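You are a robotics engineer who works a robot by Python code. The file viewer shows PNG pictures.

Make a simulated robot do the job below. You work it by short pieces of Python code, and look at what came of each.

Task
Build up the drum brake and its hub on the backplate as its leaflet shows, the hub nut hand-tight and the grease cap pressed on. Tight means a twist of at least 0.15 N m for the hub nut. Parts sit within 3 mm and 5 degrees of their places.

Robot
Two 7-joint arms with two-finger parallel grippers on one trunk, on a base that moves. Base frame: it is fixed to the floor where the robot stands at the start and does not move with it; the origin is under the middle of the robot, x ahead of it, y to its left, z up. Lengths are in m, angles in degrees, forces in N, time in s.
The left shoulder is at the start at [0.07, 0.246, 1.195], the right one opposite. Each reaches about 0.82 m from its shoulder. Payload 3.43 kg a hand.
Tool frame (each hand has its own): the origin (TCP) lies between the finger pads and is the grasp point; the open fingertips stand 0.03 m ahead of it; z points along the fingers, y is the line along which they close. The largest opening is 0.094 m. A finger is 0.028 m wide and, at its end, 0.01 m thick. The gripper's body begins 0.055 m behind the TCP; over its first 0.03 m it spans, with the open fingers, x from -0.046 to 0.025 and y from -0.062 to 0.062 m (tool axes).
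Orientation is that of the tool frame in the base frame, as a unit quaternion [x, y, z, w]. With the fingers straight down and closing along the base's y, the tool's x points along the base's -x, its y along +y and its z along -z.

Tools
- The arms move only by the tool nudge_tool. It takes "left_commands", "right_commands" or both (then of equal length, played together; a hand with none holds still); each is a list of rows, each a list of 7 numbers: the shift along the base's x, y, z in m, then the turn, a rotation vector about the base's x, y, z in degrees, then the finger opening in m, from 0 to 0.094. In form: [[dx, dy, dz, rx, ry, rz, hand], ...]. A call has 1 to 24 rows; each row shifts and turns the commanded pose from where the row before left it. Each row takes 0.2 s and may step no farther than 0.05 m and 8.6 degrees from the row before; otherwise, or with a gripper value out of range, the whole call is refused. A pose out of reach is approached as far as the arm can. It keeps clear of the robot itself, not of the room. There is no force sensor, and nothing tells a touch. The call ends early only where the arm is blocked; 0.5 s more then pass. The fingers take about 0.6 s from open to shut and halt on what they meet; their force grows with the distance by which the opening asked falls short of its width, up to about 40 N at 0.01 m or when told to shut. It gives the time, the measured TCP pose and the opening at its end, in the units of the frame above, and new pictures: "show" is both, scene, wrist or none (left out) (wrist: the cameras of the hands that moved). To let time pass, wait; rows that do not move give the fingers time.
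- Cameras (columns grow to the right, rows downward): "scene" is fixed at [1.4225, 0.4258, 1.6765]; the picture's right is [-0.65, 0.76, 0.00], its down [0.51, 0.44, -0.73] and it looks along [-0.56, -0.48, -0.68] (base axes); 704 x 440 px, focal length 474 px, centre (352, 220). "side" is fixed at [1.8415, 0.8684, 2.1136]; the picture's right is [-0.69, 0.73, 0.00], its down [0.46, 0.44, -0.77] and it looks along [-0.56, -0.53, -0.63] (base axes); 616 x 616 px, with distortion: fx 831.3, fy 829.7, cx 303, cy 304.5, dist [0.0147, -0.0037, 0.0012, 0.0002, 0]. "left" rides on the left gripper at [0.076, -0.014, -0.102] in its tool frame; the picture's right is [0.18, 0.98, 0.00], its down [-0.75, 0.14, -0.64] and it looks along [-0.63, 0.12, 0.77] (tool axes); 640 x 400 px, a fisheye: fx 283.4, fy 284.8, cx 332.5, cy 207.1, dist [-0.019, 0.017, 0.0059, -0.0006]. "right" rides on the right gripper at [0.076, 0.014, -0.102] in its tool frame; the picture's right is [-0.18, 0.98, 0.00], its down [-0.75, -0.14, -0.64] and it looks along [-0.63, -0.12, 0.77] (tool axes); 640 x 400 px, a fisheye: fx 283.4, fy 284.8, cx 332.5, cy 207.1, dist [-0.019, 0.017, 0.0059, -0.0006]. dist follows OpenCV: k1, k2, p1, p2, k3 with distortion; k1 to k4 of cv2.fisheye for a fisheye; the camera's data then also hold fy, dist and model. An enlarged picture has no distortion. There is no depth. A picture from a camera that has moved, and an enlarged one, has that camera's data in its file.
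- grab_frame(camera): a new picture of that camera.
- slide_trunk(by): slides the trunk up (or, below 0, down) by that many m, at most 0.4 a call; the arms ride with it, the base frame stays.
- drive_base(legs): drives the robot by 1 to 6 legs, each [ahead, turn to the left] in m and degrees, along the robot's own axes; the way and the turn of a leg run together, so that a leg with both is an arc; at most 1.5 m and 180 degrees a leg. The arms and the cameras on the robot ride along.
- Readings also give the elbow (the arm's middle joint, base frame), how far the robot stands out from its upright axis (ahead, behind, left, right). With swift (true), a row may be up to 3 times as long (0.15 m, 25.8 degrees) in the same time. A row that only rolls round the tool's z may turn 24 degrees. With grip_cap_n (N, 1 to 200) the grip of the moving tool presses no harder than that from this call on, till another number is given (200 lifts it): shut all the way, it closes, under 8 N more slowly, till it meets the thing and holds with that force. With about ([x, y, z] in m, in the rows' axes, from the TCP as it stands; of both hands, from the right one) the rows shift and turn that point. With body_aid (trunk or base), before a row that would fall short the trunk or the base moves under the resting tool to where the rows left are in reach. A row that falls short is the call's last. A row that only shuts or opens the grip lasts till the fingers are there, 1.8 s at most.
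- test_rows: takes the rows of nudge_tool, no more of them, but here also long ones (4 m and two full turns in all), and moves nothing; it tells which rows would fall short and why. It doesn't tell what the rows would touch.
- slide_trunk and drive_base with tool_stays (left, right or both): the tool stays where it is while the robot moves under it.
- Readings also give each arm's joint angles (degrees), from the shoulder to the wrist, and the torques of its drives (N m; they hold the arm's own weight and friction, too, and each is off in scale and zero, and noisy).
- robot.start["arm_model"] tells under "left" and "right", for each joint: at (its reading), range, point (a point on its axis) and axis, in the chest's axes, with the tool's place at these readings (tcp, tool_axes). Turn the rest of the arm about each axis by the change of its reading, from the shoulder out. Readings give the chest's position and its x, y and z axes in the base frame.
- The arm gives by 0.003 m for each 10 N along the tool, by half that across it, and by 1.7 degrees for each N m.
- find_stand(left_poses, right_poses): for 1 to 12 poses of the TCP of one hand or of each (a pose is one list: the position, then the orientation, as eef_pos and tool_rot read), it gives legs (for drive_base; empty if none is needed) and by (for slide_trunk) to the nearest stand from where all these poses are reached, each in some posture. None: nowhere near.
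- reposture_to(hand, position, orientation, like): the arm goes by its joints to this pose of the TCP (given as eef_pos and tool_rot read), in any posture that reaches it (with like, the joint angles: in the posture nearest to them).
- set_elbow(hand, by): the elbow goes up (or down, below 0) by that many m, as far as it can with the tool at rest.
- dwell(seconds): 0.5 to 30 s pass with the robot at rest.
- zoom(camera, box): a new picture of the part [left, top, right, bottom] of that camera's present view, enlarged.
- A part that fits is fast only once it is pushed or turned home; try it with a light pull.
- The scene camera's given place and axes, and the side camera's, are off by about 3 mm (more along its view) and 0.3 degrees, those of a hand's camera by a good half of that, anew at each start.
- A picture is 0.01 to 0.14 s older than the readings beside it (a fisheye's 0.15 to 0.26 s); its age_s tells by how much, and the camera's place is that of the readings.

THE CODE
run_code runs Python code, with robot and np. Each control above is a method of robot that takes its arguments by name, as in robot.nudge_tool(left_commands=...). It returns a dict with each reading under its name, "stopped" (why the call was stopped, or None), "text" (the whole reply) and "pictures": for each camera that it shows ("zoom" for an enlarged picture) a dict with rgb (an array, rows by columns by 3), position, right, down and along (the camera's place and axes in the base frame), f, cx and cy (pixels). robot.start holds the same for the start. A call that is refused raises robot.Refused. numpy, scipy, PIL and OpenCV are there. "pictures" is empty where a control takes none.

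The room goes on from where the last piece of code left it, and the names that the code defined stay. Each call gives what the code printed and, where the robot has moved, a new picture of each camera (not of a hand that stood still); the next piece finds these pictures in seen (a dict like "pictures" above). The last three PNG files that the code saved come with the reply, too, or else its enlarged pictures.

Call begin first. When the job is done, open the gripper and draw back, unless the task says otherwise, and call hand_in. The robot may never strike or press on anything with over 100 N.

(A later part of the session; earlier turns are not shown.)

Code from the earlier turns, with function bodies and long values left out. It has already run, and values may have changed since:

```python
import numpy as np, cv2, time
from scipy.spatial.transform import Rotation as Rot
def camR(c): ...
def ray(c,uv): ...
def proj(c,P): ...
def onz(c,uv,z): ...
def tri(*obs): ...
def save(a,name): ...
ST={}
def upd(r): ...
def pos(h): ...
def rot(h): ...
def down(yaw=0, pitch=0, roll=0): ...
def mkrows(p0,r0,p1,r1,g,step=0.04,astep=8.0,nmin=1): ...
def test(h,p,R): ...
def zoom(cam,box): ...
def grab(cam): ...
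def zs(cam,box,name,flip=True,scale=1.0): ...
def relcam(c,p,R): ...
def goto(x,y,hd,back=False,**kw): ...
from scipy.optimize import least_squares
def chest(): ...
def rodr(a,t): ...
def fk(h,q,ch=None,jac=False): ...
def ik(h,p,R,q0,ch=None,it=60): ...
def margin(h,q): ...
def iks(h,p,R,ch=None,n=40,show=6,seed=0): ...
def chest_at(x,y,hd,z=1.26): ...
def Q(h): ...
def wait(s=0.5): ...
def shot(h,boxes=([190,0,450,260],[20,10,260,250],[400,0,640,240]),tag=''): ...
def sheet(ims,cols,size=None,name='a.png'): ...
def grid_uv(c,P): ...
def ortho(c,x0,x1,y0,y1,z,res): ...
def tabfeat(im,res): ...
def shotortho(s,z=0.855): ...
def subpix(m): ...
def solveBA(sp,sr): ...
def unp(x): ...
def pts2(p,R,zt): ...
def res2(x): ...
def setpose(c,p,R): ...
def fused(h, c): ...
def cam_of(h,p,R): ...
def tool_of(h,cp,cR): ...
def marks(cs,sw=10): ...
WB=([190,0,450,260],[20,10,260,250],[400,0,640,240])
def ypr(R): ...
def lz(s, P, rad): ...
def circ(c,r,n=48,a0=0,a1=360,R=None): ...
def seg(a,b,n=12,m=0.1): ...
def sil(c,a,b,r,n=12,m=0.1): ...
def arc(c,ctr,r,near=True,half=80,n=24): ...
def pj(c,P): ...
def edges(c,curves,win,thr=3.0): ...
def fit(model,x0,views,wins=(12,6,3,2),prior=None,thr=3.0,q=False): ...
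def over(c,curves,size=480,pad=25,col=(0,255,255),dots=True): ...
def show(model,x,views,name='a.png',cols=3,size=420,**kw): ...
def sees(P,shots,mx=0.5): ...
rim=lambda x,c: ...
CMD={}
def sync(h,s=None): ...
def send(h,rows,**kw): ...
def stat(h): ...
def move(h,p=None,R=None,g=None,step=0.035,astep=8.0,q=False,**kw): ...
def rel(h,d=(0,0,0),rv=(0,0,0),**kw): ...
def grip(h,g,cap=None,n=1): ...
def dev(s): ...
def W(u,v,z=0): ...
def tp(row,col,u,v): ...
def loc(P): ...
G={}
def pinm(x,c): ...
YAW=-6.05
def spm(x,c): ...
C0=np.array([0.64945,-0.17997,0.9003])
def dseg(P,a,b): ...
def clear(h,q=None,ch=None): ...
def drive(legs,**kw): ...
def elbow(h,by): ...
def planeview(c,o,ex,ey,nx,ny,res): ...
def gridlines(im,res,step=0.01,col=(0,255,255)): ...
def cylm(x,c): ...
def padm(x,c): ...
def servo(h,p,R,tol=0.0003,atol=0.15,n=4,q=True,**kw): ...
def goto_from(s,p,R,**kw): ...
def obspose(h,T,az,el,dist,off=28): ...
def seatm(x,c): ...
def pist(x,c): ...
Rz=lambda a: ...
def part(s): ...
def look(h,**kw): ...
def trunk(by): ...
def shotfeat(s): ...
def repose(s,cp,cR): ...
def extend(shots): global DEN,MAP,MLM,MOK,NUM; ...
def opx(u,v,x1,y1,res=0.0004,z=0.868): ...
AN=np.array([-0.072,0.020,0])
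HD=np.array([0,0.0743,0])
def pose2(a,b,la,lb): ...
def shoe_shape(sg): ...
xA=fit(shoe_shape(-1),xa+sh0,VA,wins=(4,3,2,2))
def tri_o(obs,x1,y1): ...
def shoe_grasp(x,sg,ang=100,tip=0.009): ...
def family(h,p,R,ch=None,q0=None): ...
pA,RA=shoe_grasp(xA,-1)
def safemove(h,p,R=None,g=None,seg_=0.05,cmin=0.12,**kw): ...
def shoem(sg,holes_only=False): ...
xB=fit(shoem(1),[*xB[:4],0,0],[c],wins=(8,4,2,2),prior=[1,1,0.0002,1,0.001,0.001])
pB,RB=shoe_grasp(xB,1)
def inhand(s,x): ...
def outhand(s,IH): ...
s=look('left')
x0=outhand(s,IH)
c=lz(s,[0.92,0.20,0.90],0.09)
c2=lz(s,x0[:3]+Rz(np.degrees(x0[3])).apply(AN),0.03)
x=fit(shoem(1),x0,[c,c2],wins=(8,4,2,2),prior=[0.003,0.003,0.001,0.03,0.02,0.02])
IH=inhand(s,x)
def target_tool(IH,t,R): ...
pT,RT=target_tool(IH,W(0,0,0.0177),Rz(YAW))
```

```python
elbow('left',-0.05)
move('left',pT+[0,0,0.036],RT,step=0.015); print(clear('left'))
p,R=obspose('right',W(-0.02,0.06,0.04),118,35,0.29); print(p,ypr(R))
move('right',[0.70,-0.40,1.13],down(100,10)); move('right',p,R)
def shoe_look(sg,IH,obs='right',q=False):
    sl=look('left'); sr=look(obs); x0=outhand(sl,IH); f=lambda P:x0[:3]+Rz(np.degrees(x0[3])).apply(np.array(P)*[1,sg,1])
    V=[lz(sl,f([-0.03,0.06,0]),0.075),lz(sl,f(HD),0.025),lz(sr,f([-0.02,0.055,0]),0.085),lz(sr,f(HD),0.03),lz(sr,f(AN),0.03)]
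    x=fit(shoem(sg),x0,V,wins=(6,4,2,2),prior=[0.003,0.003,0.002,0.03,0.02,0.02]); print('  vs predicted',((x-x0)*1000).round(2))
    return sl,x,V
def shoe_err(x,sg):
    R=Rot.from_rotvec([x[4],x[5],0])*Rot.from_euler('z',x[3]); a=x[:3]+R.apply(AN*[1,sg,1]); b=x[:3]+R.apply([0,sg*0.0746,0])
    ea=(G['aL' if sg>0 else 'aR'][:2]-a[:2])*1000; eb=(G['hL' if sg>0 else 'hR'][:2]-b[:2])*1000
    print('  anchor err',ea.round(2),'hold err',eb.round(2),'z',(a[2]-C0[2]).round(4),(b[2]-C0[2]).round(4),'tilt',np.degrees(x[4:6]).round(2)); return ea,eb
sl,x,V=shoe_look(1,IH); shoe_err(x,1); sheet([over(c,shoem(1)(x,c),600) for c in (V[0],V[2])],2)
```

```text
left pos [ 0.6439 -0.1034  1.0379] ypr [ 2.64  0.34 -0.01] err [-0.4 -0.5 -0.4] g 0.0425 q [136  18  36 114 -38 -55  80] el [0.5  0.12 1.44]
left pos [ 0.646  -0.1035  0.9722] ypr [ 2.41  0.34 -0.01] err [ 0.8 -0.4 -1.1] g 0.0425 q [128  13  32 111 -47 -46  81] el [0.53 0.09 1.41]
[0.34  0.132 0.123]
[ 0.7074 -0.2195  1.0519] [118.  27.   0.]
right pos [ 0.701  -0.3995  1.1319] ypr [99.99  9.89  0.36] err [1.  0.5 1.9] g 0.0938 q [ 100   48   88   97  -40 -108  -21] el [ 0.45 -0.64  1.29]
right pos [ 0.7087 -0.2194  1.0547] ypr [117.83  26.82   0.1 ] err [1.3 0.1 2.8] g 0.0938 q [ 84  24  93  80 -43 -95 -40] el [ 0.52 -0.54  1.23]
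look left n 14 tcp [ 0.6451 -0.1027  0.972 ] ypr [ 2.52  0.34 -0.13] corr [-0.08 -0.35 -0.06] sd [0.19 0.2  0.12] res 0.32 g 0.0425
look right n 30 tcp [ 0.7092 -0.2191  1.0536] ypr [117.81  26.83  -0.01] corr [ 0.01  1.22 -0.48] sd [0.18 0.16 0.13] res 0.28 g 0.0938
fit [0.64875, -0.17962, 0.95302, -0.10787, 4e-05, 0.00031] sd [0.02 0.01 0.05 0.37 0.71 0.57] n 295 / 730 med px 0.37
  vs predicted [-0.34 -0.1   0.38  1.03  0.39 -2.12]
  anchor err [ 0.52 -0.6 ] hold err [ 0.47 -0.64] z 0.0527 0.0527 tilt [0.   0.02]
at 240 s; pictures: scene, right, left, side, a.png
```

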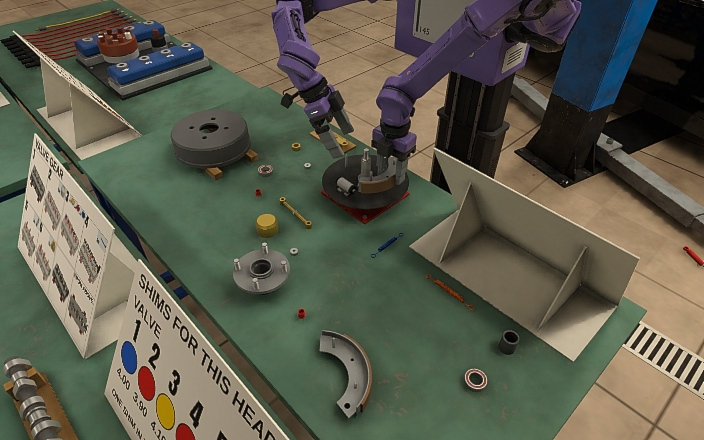

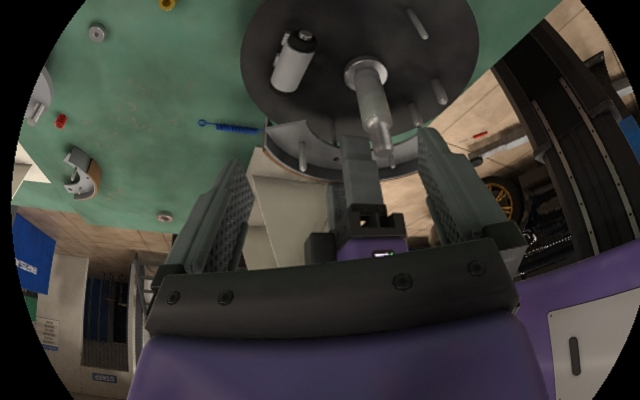

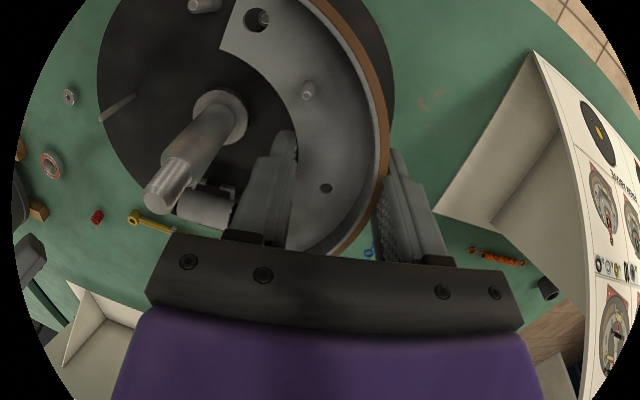

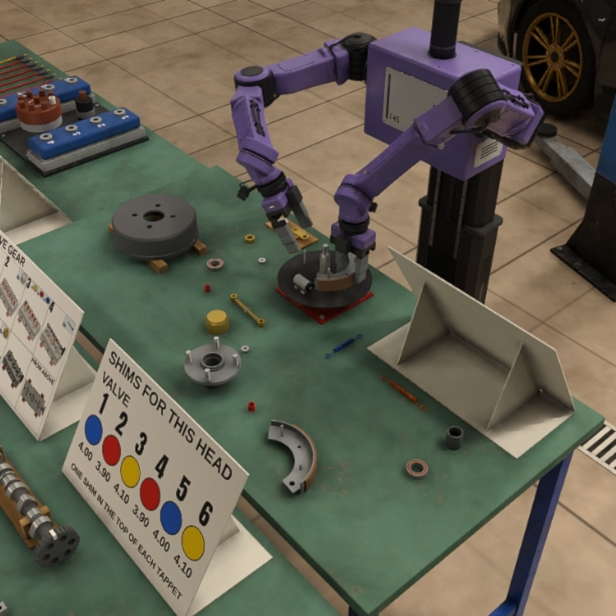

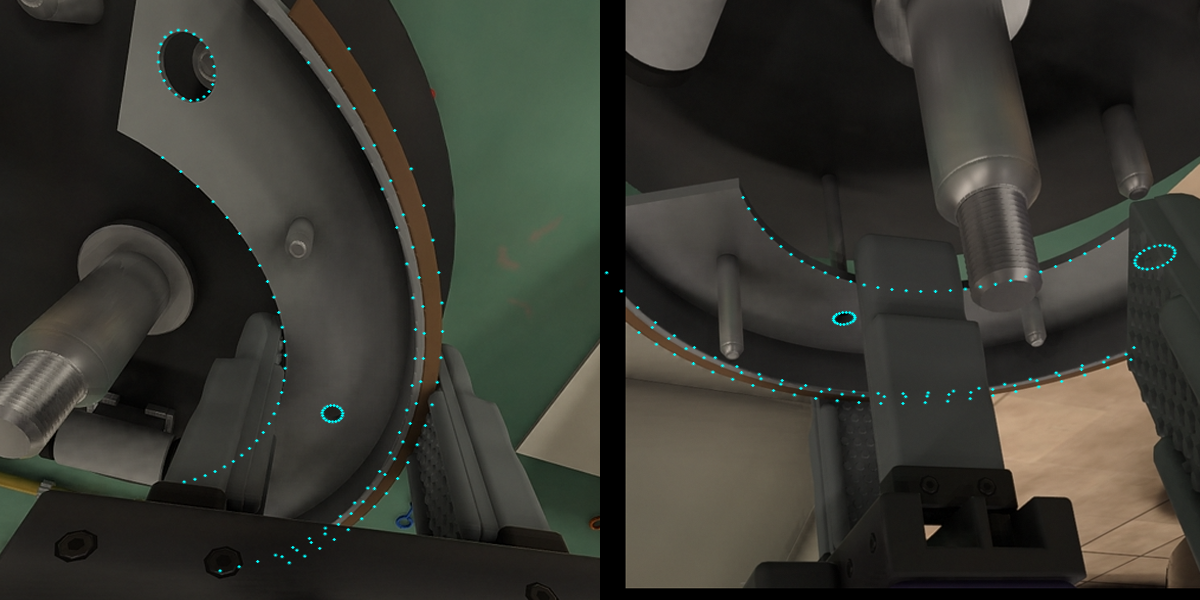

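```python
def align(h,IH,t,R,pts,tol=0.0003,n=10,gain=0.8,ztol=0.0015,atol=0.6):
    pts=np.atleast_2d(np.array(pts,float)); want=np.array(t)+R.apply(pts)
    for i in range(n+1):
        s=look(h,q=True); pt=s['p']+s['R'].apply(IH[0]); Rp=s['R']*IH[1]; have=pt+Rp.apply(pts); e=want-have
        er=(R*Rp.inv()).as_rotvec(degrees=True); bad=np.linalg.norm(e[:,:2],axis=1).max()
        print('  align n',s['n'],'max %.2f'%(bad*1000),(e.mean(0)*1000).round(2),er.round(2))
        if (bad<tol and abs(e[:,2].mean())<ztol and np.abs(er[:2]).max()<atol) or i==n: break
        if bad>0.008: raise RuntimeError('align error too large')
        er=er*np.array([abs(er[0])>atol*0.6,abs(er[1])>atol*0.6,(np.ptp(e[:,:2],axis=0).max()>tol*0.8) or (len(pts)==1 and abs(er[2])>2)])
        d=e.mean(0)-np.cross(np.radians(er),have.mean(0)-s['p'])
        if abs(d[2])<ztol*0.6: d[2]=0
        rel(h,d*gain,er*gain,q=True)
    return s
IH=inhand(sl,x)
def shoe_target(sg,z):
    a=np.r_[G['aL' if sg>0 else 'aR'][:2],0]; b=np.r_[G['hL' if sg>0 else 'hR'][:2],0]; v=pose2(a,b,AN*[1,sg,1],np.array([0,sg*0.0746,0]))
    return np.array([v[0],v[1],C0[2]+z]),Rot.from_euler('z',v[3])
t,R=shoe_target(1,0.052)
sl=align('left',IH,t,R,[AN,HD]); x=outhand(sl,IH); ea,eb=shoe_err(x,1)
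def lower(h,IH,steps,ref=(0,0,0)):
    s=look(h,q=True); P=lambda s:s['p']+s['R'].apply(IH[0]+IH[1].apply(ref)); p0=P(s); tot=0
    for d in steps:
        trunk(-d); tot+=d; s=look(h,q=True); m=(P(s)-p0)*1000; lag=tot*1000+m[2]
        print('  down %.1f moved'%(tot*1000),m.round(2),'lag %.2f'%lag,'z %.4f'%(P(s)[2]-C0[2]))
        if lag>1.2: print('  contact'); break
    return s
if max(np.linalg.norm(ea),np.linalg.norm(eb))<0.6:
    sl=lower('left',IH,[0.007,0.004,0.004,0.004,0.004,0.004])
sl,x,V=shoe_look(1,IH); shoe_err(x,1); sheet([V[0],V[2]],2)
```

```text
align n 14 max 0.74 [ 0.55 -0.49 -0.69] [ 0.01 -0.03 -0.  ]
  align n 14 max 0.81 [ 0.52 -0.6  -0.84] [ 0.   -0.02 -0.01]
  align n 14 max 0.71 [-0.64  0.28 -0.39] [-0.01  0.01 -0.01]
  align n 14 max 0.88 [-0.85  0.21  0.03] [-0.01 -0.03 -0.01]
  align n 14 max 0.44 [ 0.43 -0.02 -0.05] [-0.03  0.02 -0.01]
  align n 14 max 0.34 [0.34 0.05 0.01] [-0.01  0.03 -0.01]
  align n 14 max 0.05 [-0.03  0.03 -0.07] [-0.02  0.01 -0.  ]
  anchor err [-0.01  0.05] hold err [-0.06  0.01] z 0.0521 0.0521 tilt [ 0.02 -0.01]
  down 7.0 moved [ 0.48  0.05 -6.72] lag 0.28 z 0.0453
  down 11.0 moved [  0.6    0.14 -10.64] lag 0.36 z 0.0414
  down 15.0 moved [  0.57   0.12 -14.54] lag 0.46 z 0.0375
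  down 19.0 moved [  0.57   0.2  -18.29] lag 0.71 z 0.0337
  down 23.0 moved [  0.03  -0.45 -22.24] lag 0.76 z 0.0298
  down 27.0 moved [ -0.04   0.03 -26.08] lag 0.92 z 0.0259
look left n 9 tcp [ 0.6453 -0.1032  0.9449] ypr [ 2.84  0.56 -0.46] corr [-0.08 -0.07 -0.37] sd [0.17 0.21 0.11] res 0.41 g 0.0425
look right n 29 tcp [ 0.7092 -0.2182  1.0261] ypr [117.81  26.79  -0.03] corr [-0.59  0.67  0.78] sd [0.16 0.14 0.12] res 0.26 g 0.0938
fit [0.64961, -0.18014, 0.92629, -0.10136, -0.00669, -0.00263] sd [0.02 0.01 0.05 0.34 0.69 0.58] n 280 / 730 med px 0.40
  vs predicted [ 0.17  0.13 -0.14  0.97 -1.22  1.31]
  anchor err [-0.16  0.37] hold err [ 0.09 -0.17] z 0.0256 0.0255 tilt [-0.38 -0.15]
at 255 s; pictures: scene, right, left, side, a.png
```

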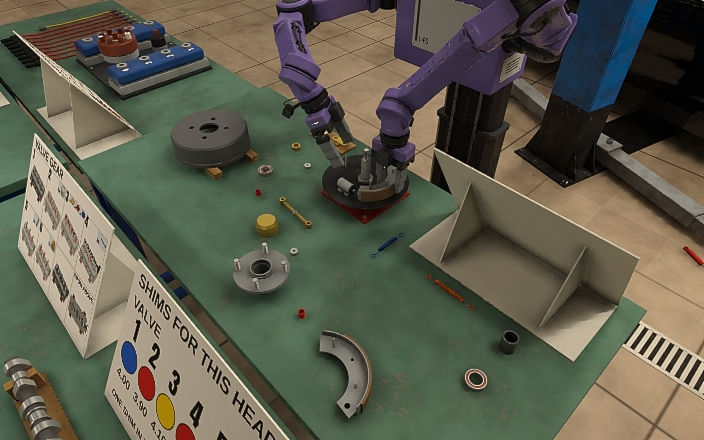

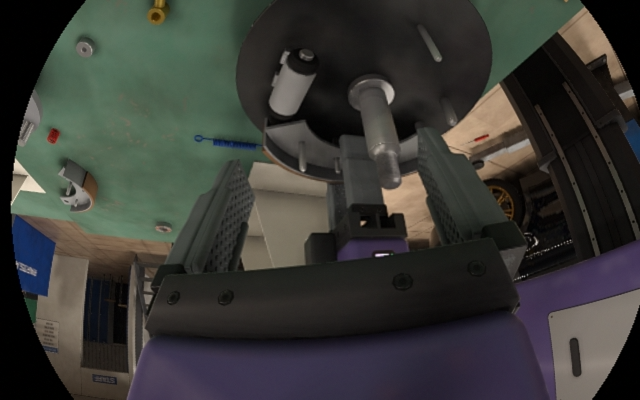

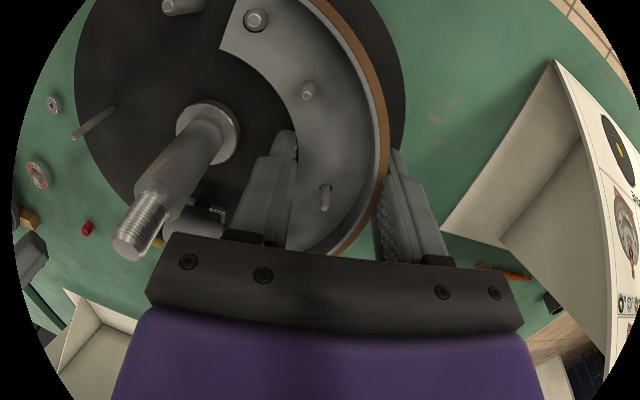

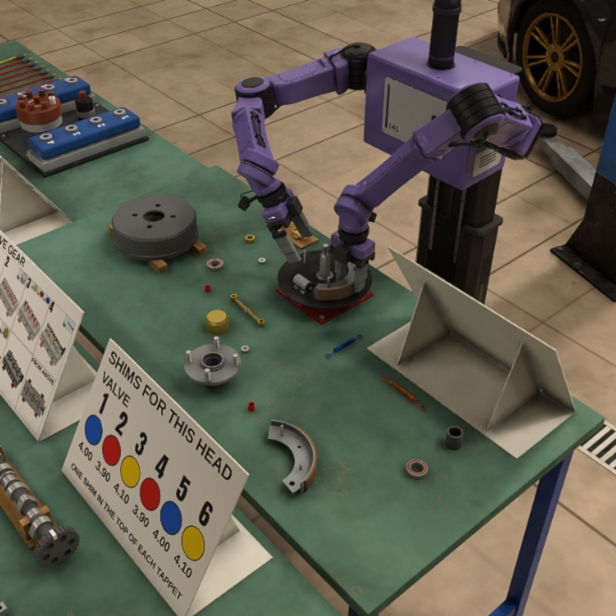

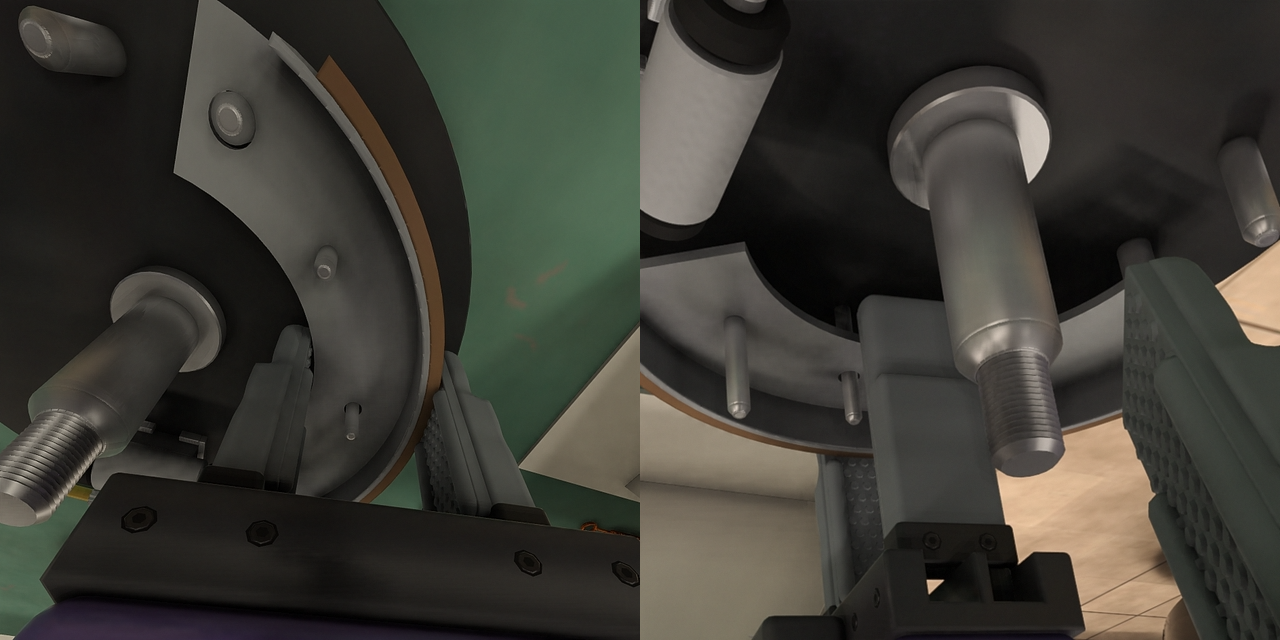

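```python
IH=inhand(sl,x)
sl=lower('left',IH,[0.004,0.003,0.0015])
grip('left',0.054)
trunk(0.035); rel('left',[0,0,0.05],step=0.015)
sl=look('left'); sr=look('right'); t,R=shoe_target(1,0.0177)
V=[lz(sl,W(-0.03,0.06,0.018),0.085),lz(sr,W(-0.02,0.055,0.018),0.085)]
xBf=fit(shoem(1),[*t,R.as_rotvec()[2],0,0],V,wins=(6,4,2,2),prior=[0.003,0.003,0.002,0.03,0.02,0.02]); shoe_err(xBf,1); sheet([over(c,shoem(1)(xBf,c),500) for c in V],2)
print(ST['trunk travel left (down, up)'])
```

```text
down 4.0 moved [ 0.01 -0.03 -3.88] lag 0.12 z 0.0222
  down 7.0 moved [ 0.05  0.01 -6.97] lag 0.03 z 0.0191
  down 8.5 moved [ 0.06  0.02 -7.67] lag 0.83 z 0.0184
left grip 0.0543
left pos [ 0.6446 -0.1023  1.0223] ypr [ 2.87  0.45 -0.24] err [-0.9  1.3 -0.5] g 0.0543 q [134  17  35 113 -41 -52  81] el [0.51 0.11 1.43]
look left n 21 tcp [ 0.6449 -0.1028  1.0219] ypr [ 2.87  0.34 -0.32] corr [ 0.4  -0.55  0.01] sd [0.16 0.16 0.11] res 0.19 g 0.0543
look right n 30 tcp [ 0.7094 -0.219   1.053 ] ypr [117.82  26.81  -0.03] corr [-0.03 -0.11 -0.02] sd [0.18 0.15 0.12] res 0.29 g 0.0938
fit [0.64984, -0.17996, 0.91826, -0.09648, -0.00037, 0.00359] sd [0.03 0.03 0.09 0.61 1.23 0.9 ] n 255 / 292 med px 0.33
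  anchor err [-0.26  0.53] hold err [ 0.22 -0.39] z 0.0182 0.0179 tilt [-0.02  0.21]
[-0.837, 0.003]
at 263 s; pictures: scene, right, left, side, a.png
```

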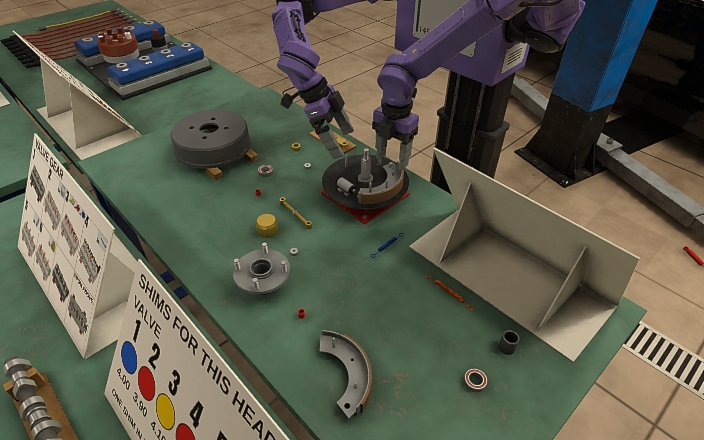

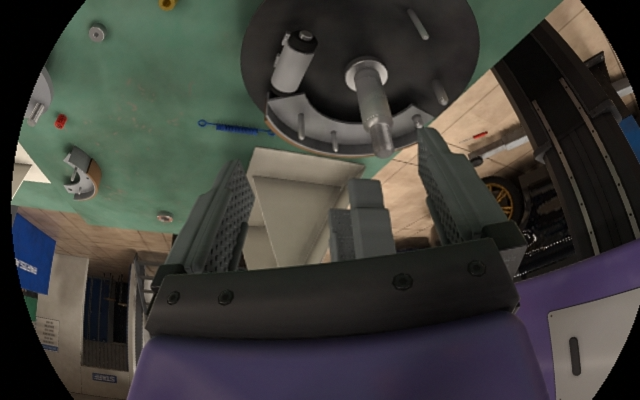

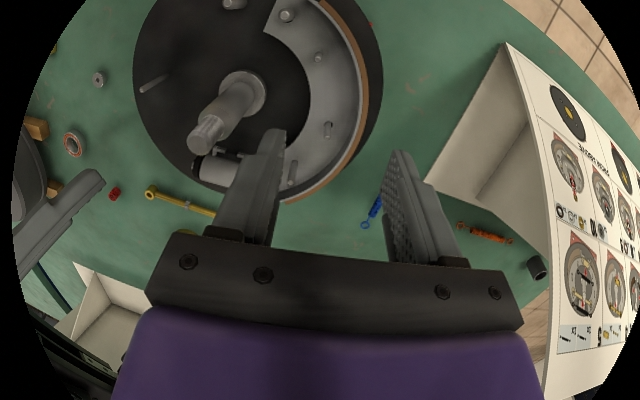

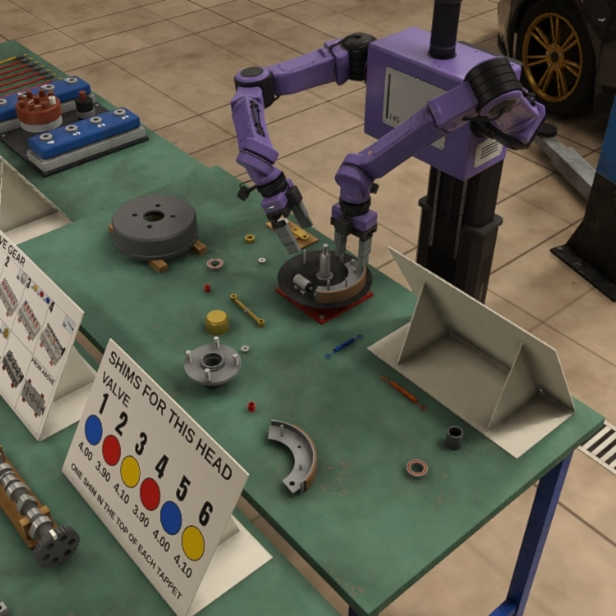

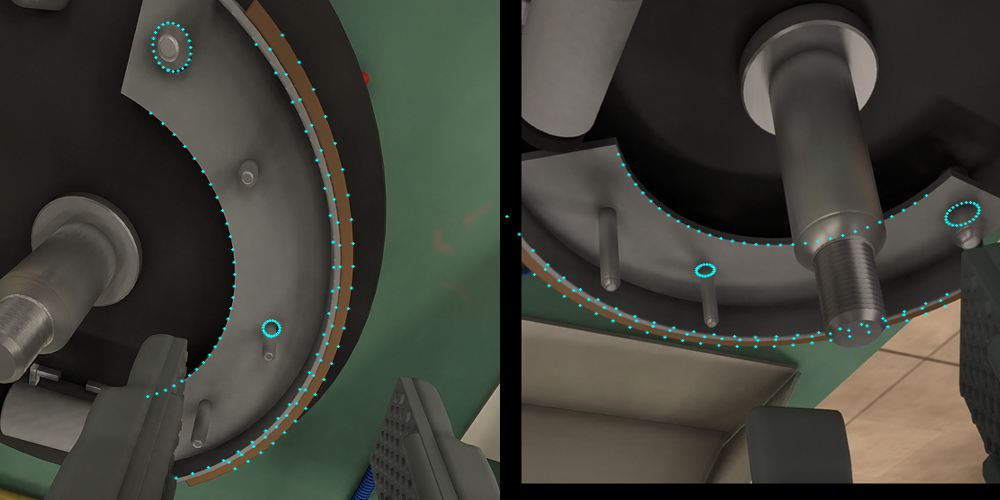

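```python
def park_right(): 
    move('right',CMD['right'][0]+[0,-0.06,0.07],q=True); move('right',[0.62,-0.50,1.15],down(80,0))
def go_far(x=0.345,y=-0.146,hd=-26):
    x0,y0,h0=ST['robot x, y, heading']; a=np.degrees(np.arctan2(y-y0,x-x0)); d=np.hypot(x-x0,y-y0)
    drive([[0,a-h0],[d,0],[0,hd-a]])
def go_work(x=0.2,y=-0.18,hd=-4):
    x0,y0,h0=ST['robot x, y, heading']; a=np.degrees(np.arctan2(y0-y,x0-x)); d=np.hypot(x-x0,y-y0)
    drive([[0,a-h0],[-d,0],[0,hd-a]])
park_right()
move('left',[0.66,-0.13,1.12]); move('left',[0.68,-0.13,1.21],down(-30))
go_far(); stat('left')
safemove('left',[0.95,-0.02,1.15],down(-80),g=0.064)
safemove('left',pA+[0,0,0.07],RA)
s=look('left'); c=lz(s,[1.08,0.13,0.87],0.10)
xA=fit(shoem(-1),[*xA[:4],0,0],[c],wins=(8,4,2,2),prior=[1,1,0.0002,1,0.001,0.001]); show(shoem(-1),xA,[c],size=500)
```

```text
right pos [ 0.6213 -0.499   1.1538] ypr [80.02 -0.16 -0.01] err [1.3 1.  3.8] g 0.0938 q [ 110   69   82  115  -38 -120    3] el [ 0.36 -0.7   1.3 ]
left pos [ 0.6606 -0.1315  1.1192] ypr [ 2.87  0.45 -0.36] err [ 0.6 -1.5 -0.8] g 0.0543 q [141  18  42 107 -26 -69  81] el [0.49 0.11 1.46]
left pos [ 0.6812 -0.1303  1.2091] ypr [-30.02  -0.22  -0.06] err [ 1.2 -0.3 -0.9] g 0.0543 q [140  22  52  96 -18 -91  54] el [0.48 0.13 1.46]
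drive None [0.3395, -0.1464, -26.5] chest [0.3458, -0.145, 1.2577]
left pos [ 0.8101 -0.2849  1.2088] ypr [-52.57  -0.     0.  ] err [ 0.6 -0.8  0.3] g 0.0543 q [140  22  52  97 -18 -91  54] el [0.73 0.03 1.46]
left pos [ 0.9525 -0.0212  1.1514] ypr [-79.93   0.09   0.07] err [ 2.5 -1.2  1.4] g 0.0644 q [ 142   66   41  101  -39 -105    5] el [0.73 0.23 1.35]
  clear [0.204 0.233 0.268]
left pos [1.06  0.136 0.958] ypr [-117.9     0.08   -0.31] err [-0.9 -0.6  0.2] g 0.0644 q [107  65  44  64 -46 -78 -78] el [0.76 0.2  1.27]
  clear [0.153 0.164 0.355]
look left n 33 tcp [1.0629 0.1378 0.9579] ypr [-117.83    0.11   -0.22] corr [3.27 0.75 0.24] sd [0.12 0.12 0.08] res 0.38 g 0.0644
fit [1.1293, 0.10089, 0.86815, -1.88268, -7e-05, 0.0] sd [0.03 0.04 0.1  0.75 0.93 0.91] n 144 / 146 med px 0.10
at 287 s; pictures: scene, right, left, side, a.png
```

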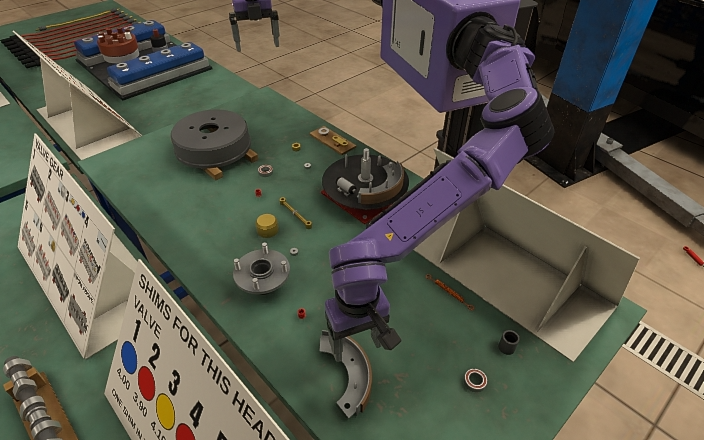

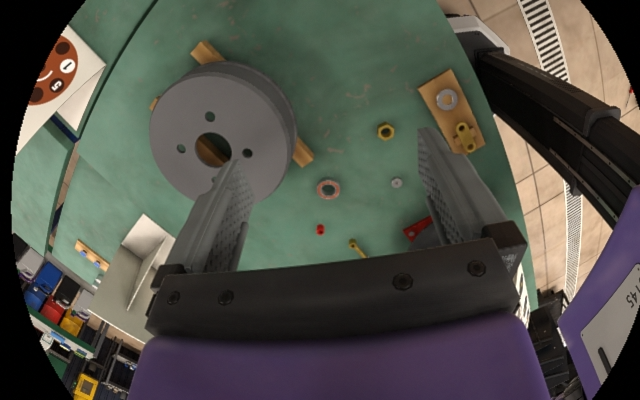

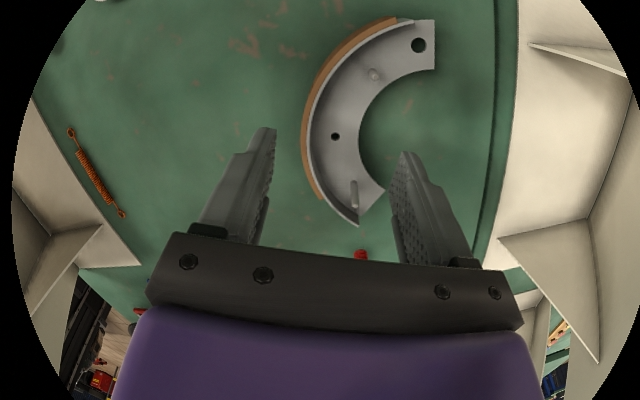

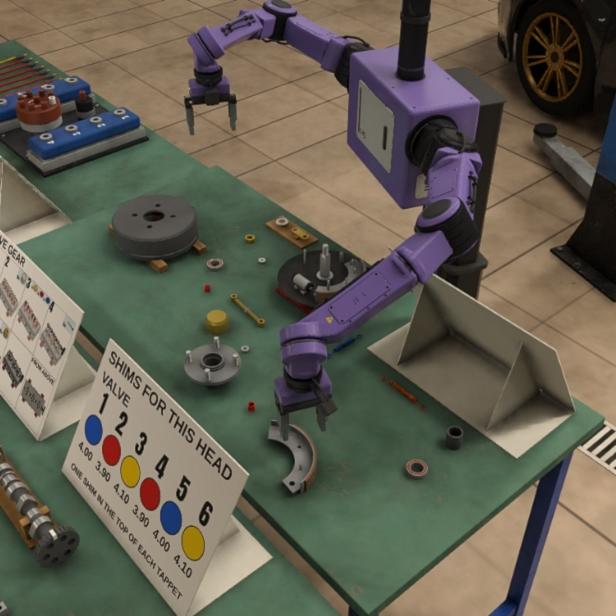

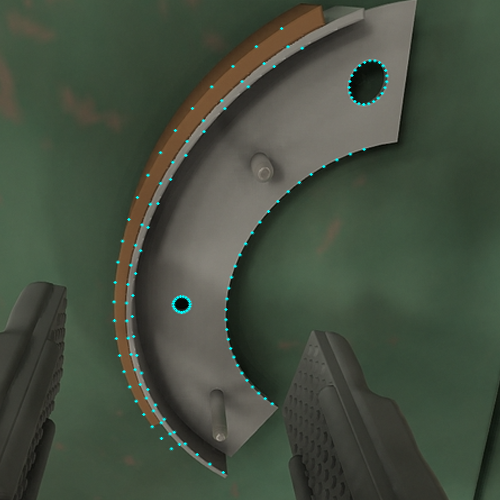

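```python
BIAS={'b':np.zeros(3),'n':0,'base':None}
def look(h,boxes=WB,w=0.5,q=False):
    save(np.zeros((2,2,3)),'a.png')
    if w: wait(w)
    if BIAS['base']!=ST['robot x, y, heading']: BIAS.update(b=np.zeros(3),n=0,base=ST['robot x, y, heading'])
    full=grab(h); tp,tR=fused(h,full); cp,cR=cam_of(h,tp+BIAS['b'],tR); sp=np.array([0.002,0.002,0.001]) if BIAS['n']==0 else np.full(3,0.0008)
    zs_=[setpose(zoom(h,b),cp,cR) for b in boxes]; ob=marks(zs_,12); sd=np.ones(6)*0.001; rm=0; x=np.zeros(6)
    if len(ob)>=2:
        P=np.array([o[0] for o in ob]); Dd=np.array([o[1] for o in ob])
        def res(x,k):
            d=(Rot.from_rotvec(x[3:])*cR).apply(Dd); v=P-cp-x[:3]; v/=np.linalg.norm(v,axis=1)[:,None]
            e=np.cross(d,v).ravel()/0.0004; e=np.sign(e)*(np.sqrt(2*np.log1p(e**2/2)) if k else np.sqrt(2*(np.sqrt(1+e**2)-1)))
            return np.r_[e,x[:3]/sp,x[3:]/np.radians([0.06,0.06,0.08])]
        o=least_squares(res,np.zeros(6),x_scale=1e-3,args=(0,)); o=least_squares(res,o.x,x_scale=1e-3,args=(1,)); x=o.x
        sd=np.sqrt(np.diag(np.linalg.inv(o.jac.T@o.jac))); rm=np.median(np.abs(o.fun[:-6]))
        cp=cp+x[:3]; cR=Rot.from_rotvec(x[3:])*cR
        if len(ob)>=8: BIAS['n']+=1; BIAS['b']=BIAS['b']+x[:3]/min(BIAS['n'],5)
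    p,R=tool_of(h,cp,cR)
    s=dict(h=h,cp=cp,cR=cR,p=p,R=R,full=setpose(full,cp,cR),z=[setpose(c,cp,cR) for c in zs_],n=len(ob),g=ST[h+'_grip_width'],sd=sd)
    if not q: print('look',h,'n',len(ob),'tcp',p,'ypr',ypr(R),'corr',(x[:3]*1000).round(1),'sd',(sd[:3]*1000).round(2),'res %.2f'%rm,'g',s['g'])
    return s
pA,RA=shoe_grasp(xA,-1)
goto_from(s,pA+[0,0,0.04],RA,step=0.012); print(clear('left'))
s=look('left'); goto_from(s,pA+[0,0,0.012],RA,step=0.01); print(clear('left'))
s=look('left'); goto_from(s,pA,RA,step=0.006)
s=servo('left',pA,RA,tol=0.0008,atol=0.4,n=3); print(clear('left'))
c=lz(s,[1.08,0.13,0.87],0.08); x_=fit(shoem(-1),xA,[c],wins=(8,4,2,2),prior=[1,1,0.0002,1,0.001,0.001]); assert np.abs(x_-xA)[:2].max()<0.002
grip('left',0.05); grip('left',0.0,cap=35)
rel('left',[0,0,0.03],step=0.008)
IH=inhand(s,xA)
s=look('left'); x0=outhand(s,IH); c=lz(s,[1.08,0.14,0.90],0.09)
x=fit(shoem(-1),x0,[c],wins=(10,6,4,2,2),prior=[0.003,0.003,0.001,0.03,0.02,0.02]); print((x-x0)*1000); show(shoem(-1),x,[c],size=500)
IH=inhand(s,x)
```

```text
left pos [1.0569 0.1331 0.9278] ypr [-117.9     0.14   -0.22] err [-1.8 -2.3 -0. ] g 0.0644 q [102  63  43  62 -46 -73 -80] el [0.76 0.2  1.27]
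[0.147 0.157 0.353]
look left n 29 tcp [1.06   0.1344 0.9275] ypr [-117.82    0.13   -0.21] corr [ 3.6  0.6 -0.5] sd [0.09 0.11 0.07] res 0.43 g 0.0644
left pos [1.0583 0.1375 0.9007] ypr [-117.74   -0.12    0.47] err [-1.1 -0.2  0.4] g 0.0644 q [ 98  62  43  60 -45 -68 -84] el [0.77 0.19 1.26]
[0.138 0.149 0.352]
look left n 25 tcp [1.0609 0.1383 0.8998] ypr [-117.81   -0.18    0.45] corr [-0.8  0.1 -0.2] sd [0.07 0.11 0.06] res 0.37 g 0.0644
left pos [1.0594 0.1337 0.8898] ypr [-117.84   -0.02   -0.26] err [ 0.1 -2.3  1.3] g 0.0644 q [ 95  60  44  57 -43 -68 -85] el [0.77 0.18 1.25]
  servo n 24 err mm [-0.18  0.97 -1.28] deg [-0.04 -0.22 -0.07]
  servo n 24 err mm [0.42 0.   1.02] deg [ 0.   -0.21 -0.08]
  servo n 24 err mm [ 0.43  0.19 -0.82] deg [0.01 0.48 0.43]
  servo n 24 err mm [ 0.34 -0.19  0.38] deg [ 0.05 -0.24 -0.08]
[0.133 0.145 0.355]
fit [1.12923, 0.10099, 0.86813, -1.88229, 1e-05, -0.00063] sd [0.03 0.04 0.08 0.78 0.9  0.87] n 130 / 146 med px 0.15
left grip 0.0501
left grip 0.0426
left pos [1.0581 0.1367 0.9177] ypr [-117.74    0.14   -0.22] err [-1.9 -0.5  0.3] g 0.0427 q [100  63  44  61 -46 -72 -81] el [0.77 0.2  1.26]
look left n 24 tcp [1.0613 0.1384 0.9176] ypr [-117.73    0.19   -0.24] corr [-0.6  0.3  0.8] sd [0.09 0.13 0.07] res 0.35 g 0.0427
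fit [1.12895, 0.10223, 0.89822, -1.8909, 0.00209, -0.00211] sd [0.05 0.09 0.14 1.82 3.22 2.66] n 126 / 146 med px 0.11
[-1.2395 -0.3576  0.1155 -9.2324  2.3054 -3.2617]
at 298 s; pictures: scene, left, side, a.png
```

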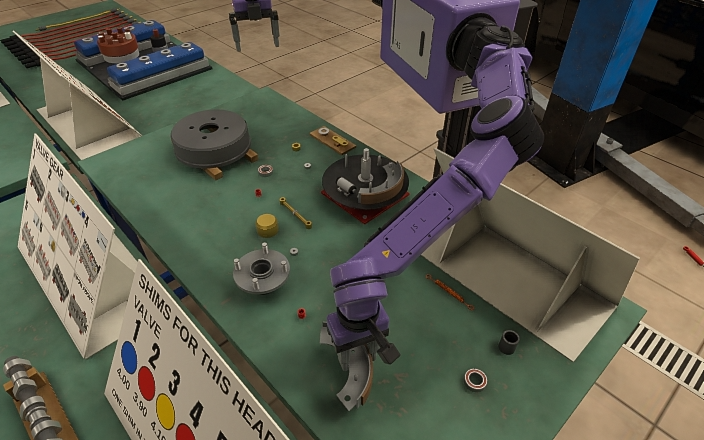

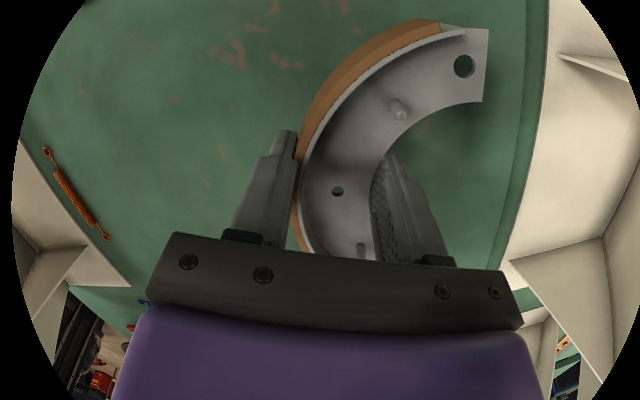

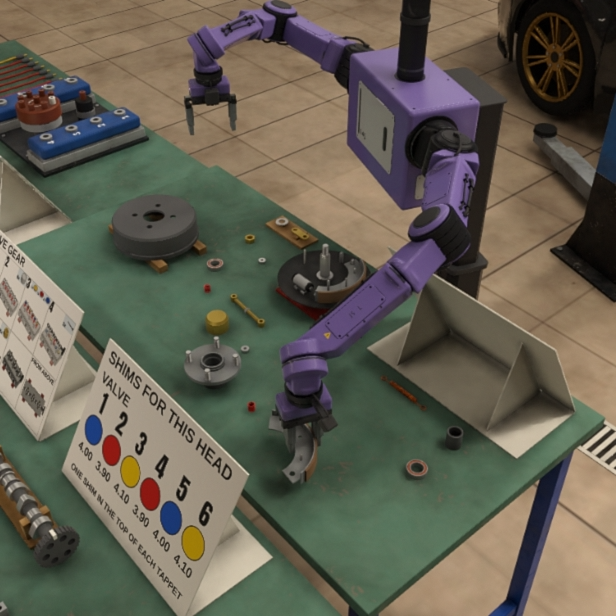

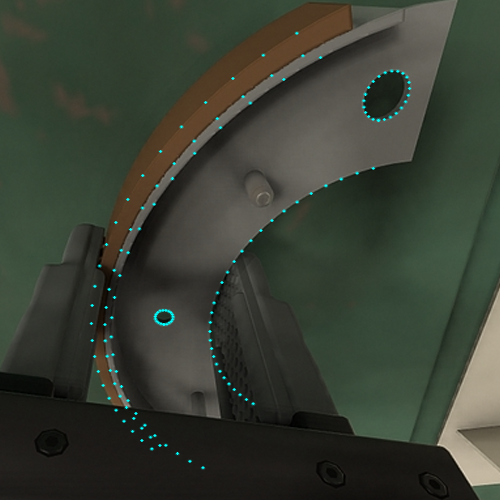

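```python
safemove('left',[1.02,0.10,1.05],down(-110)); safemove('left',[0.90,-0.10,1.14],down(-70)); move('left',[0.80,-0.28,1.21],down(-50))
go_work(); stat('left')
t,R=shoe_target(-1,0.052); pT,RT=target_tool(IH,t,R); print(pT,ypr(RT))
safemove('left',pT+[0,0,0.10],RT); move('left',pT+[0,0,0.002],RT,step=0.015); print(clear('left'))
p,R_=obspose('right',W(-0.01,-0.07,0.04),130,42,0.33); print(p,ypr(R_))
move('right',[0.72,-0.45,1.14],down(110,10)); move('right',p,R_)
sl,x,V=shoe_look(-1,IH); shoe_err(x,-1); sheet([over(c,shoem(-1)(x,c),500) for c in (V[0],V[2])],2)
```

```text
left pos [1.0168 0.1002 1.0515] ypr [-110.04   -0.      0.  ] err [-3.2  0.2  1.5] g 0.0427 q [130  74  39  84 -50 -95 -50] el [0.72 0.25 1.3 ]
  clear [0.175 0.18  0.316]
left pos [ 0.8969 -0.0995  1.1406] ypr [-70.05   0.07  -0.09] err [-3.1  0.5  0.6] g 0.0427 q [143  55  38 109 -37 -93  22] el [0.73 0.19 1.39]
  clear [0.215 0.27  0.237]
left pos [ 0.8005 -0.2815  1.2137] ypr [-50.05   0.26  -0.01] err [ 0.5 -1.5  3.7] g 0.0427 q [144  22  50  99 -16 -89  55] el [0.72 0.04 1.47]
drive None [0.2064, -0.1804, -4.2] chest [0.2036, -0.1815, 1.2575]
left pos [ 0.6751 -0.1295  1.2133] ypr [-27.43  -0.     0.  ] err [-0.4 -0.1  0.2] g 0.0427 q [144  22  50  99 -16 -89  55] el [0.48 0.13 1.47]
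[ 0.6285 -0.2535  0.9717] [-15.19   0.35  -0.3 ]
left pos [ 0.6285 -0.2509  1.0724] ypr [-15.17   0.77  -0.59] err [0.  2.6 0.7] g 0.0427 q [133  -2  49  98 -25 -62  72] el [0.51 0.01 1.44]
  clear [0.363 0.287 0.269]
left pos [ 0.6268 -0.2544  0.9745] ypr [-15.29   0.53  -0.51] err [-1.7 -0.9  0.8] g 0.0427 q [123  -9  42  95 -34 -50  72] el [ 0.53 -0.02  1.39]
[0.319 0.242 0.27 ]
[ 0.733  -0.3444  1.0928] [130.  20.   0.]
right pos [ 0.7212 -0.4498  1.1368] ypr [109.86  10.25   0.18] err [ 1.2  0.2 -3.2] g 0.0938 q [  98   50   89   90  -37 -114  -36] el [ 0.44 -0.65  1.29]
right pos [ 0.7352 -0.3474  1.0916] ypr [130.14  20.05   0.05] err [ 2.2 -3.  -1.2] g 0.0938 q [  91   34   91   78  -33 -112  -53] el [ 0.5  -0.59  1.26]
look left n 34 tcp [ 0.6274 -0.2534  0.975 ] ypr [-15.26   0.57  -0.54] corr [ 0.7 -0.1  0.5] sd [0.12 0.09 0.08] res 0.26 g 0.0427
look right n 46 tcp [ 0.7351 -0.3477  1.0926] ypr [130.13  20.07  -0.19] corr [-0.7  0.  -0.6] sd [0.13 0.14 0.08] res 0.29 g 0.0938
fit [0.64844, -0.17963, 0.95507, -0.10374, -0.00869, -0.00414] sd [0.02 0.01 0.04 0.31 0.5  0.46] n 351 / 730 med px 0.32
  vs predicted [ 0.15  0.02 -0.17 -1.11 -3.56 -1.58]
  anchor err [ 0.85 -0.29] hold err [ 0.87 -0.01] z 0.0546 0.0554 tilt [-0.5  -0.24]
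at 324 s; pictures: scene, right, left, side, a.png
```

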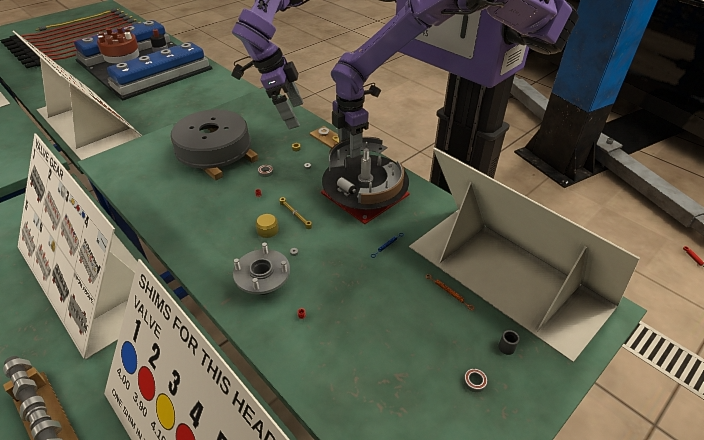

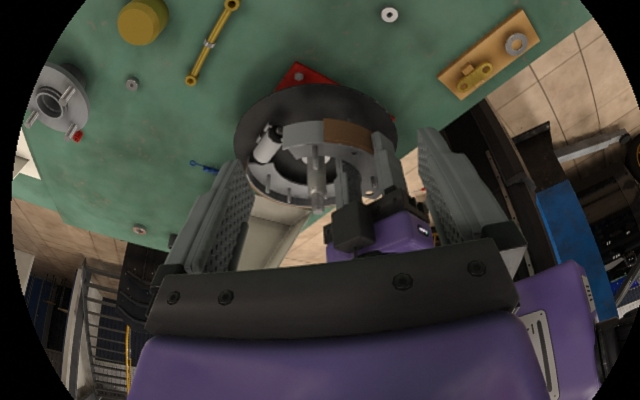

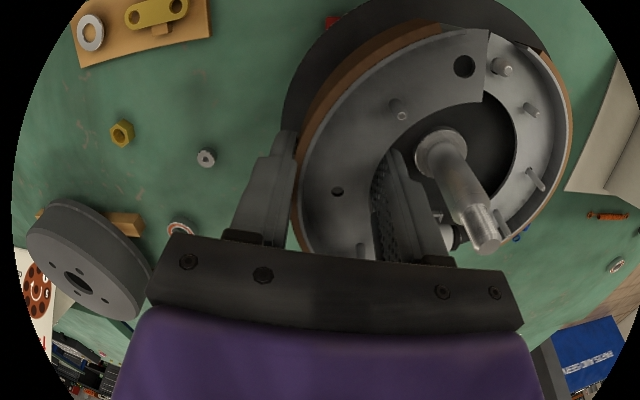

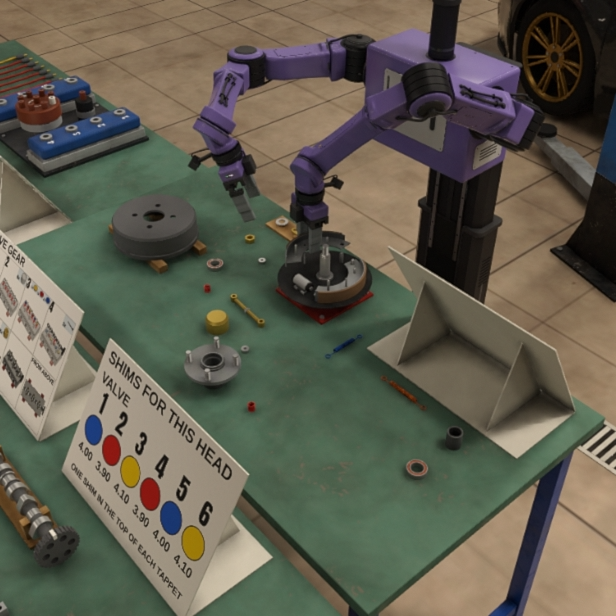

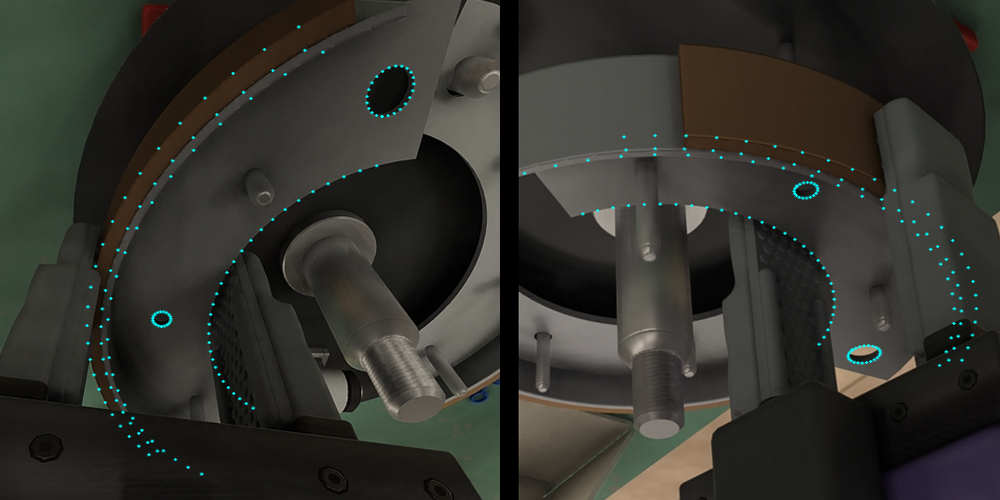

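```python
def lower(h,IH,steps,ref=(0,0,0),lim=0.9):
    s=look(h,q=True); P=lambda s:s['p']+s['R'].apply(IH[0]+IH[1].apply(ref)); p0=P(s); tot=0; s['contact']=False
    for k,d in enumerate(steps):
        trunk(-d); tot+=d; s=look(h,q=True); m=(P(s)-p0)*1000; lag=tot*1000+m[2]; s['contact']=lag>lim+0.12*(k+1)
        print('  down %.1f moved'%(tot*1000),m.round(2),'lag %.2f'%lag,'z %.4f'%(P(s)[2]-C0[2]),'n',s['n'])
        if s['contact']: print('  contact'); break
    return s
IH=inhand(sl,x); t,R=shoe_target(-1,0.051)
sl=align('left',IH,t,R,[AN*[1,-1,1],HD*[1,-1,1]],atol=0.45); x=outhand(sl,IH); ea,eb=shoe_err(x,-1)
if max(np.linalg.norm(ea),np.linalg.norm(eb))<0.6:
    sl=lower('left',IH,[0.006,0.004,0.005,0.004,0.005,0.005])
sl,x,V=shoe_look(-1,IH); shoe_err(x,-1); sheet([V[0],V[2]],2,(500,500))
```

```text
align n 34 max 0.91 [ 0.82 -0.24 -3.96] [0.5  0.24 0.13]
  align n 31 max 0.19 [ 0.1  -0.01 -0.18] [-0.2   0.28  0.14]
  anchor err [ 0.09 -0.15] hold err [0.11 0.14] z 0.0511 0.0512 tilt [ 0.2  -0.28]
  down 6.0 moved [ 0.55 -0.22 -6.01] lag -0.01 z 0.0455 n 31
  down 10.0 moved [ 0.12  0.4  -9.91] lag 0.09 z 0.0416 n 31
  down 15.0 moved [  0.62   0.28 -15.07] lag -0.07 z 0.0364 n 30
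  down 19.0 moved [  0.77  -0.06 -19.12] lag -0.12 z 0.0324 n 30
  down 24.0 moved [  0.24   0.18 -23.68] lag 0.32 z 0.0278 n 30
  down 29.0 moved [  0.3    0.12 -29.3 ] lag -0.30 z 0.0222 n 31
look left n 30 tcp [ 0.6285 -0.2537  0.9415] ypr [-15.2    0.42   0.11] corr [-0.3 -0.1 -0.4] sd [0.14 0.07 0.15] res 0.26 g 0.0427
look right n 48 tcp [ 0.7357 -0.3474  1.0637] ypr [130.13  20.05  -0.21] corr [ 0.2 -0.2  0.9] sd [0.11 0.11 0.07] res 0.25 g 0.0938
fit [0.64929, -0.17967, 0.92251, -0.1013, 0.0031, -0.00437] sd [0.02 0.01 0.04 0.32 0.52 0.49] n 337 / 730 med px 0.37
  vs predicted [-0.12  0.05  0.04  1.31  0.2   0.18]
  anchor err [-0.03 -0.08] hold err [-0.16  0.05] z 0.0218 0.0219 tilt [ 0.18 -0.25]
at 335 s; pictures: scene, right, left, side, a.png
```

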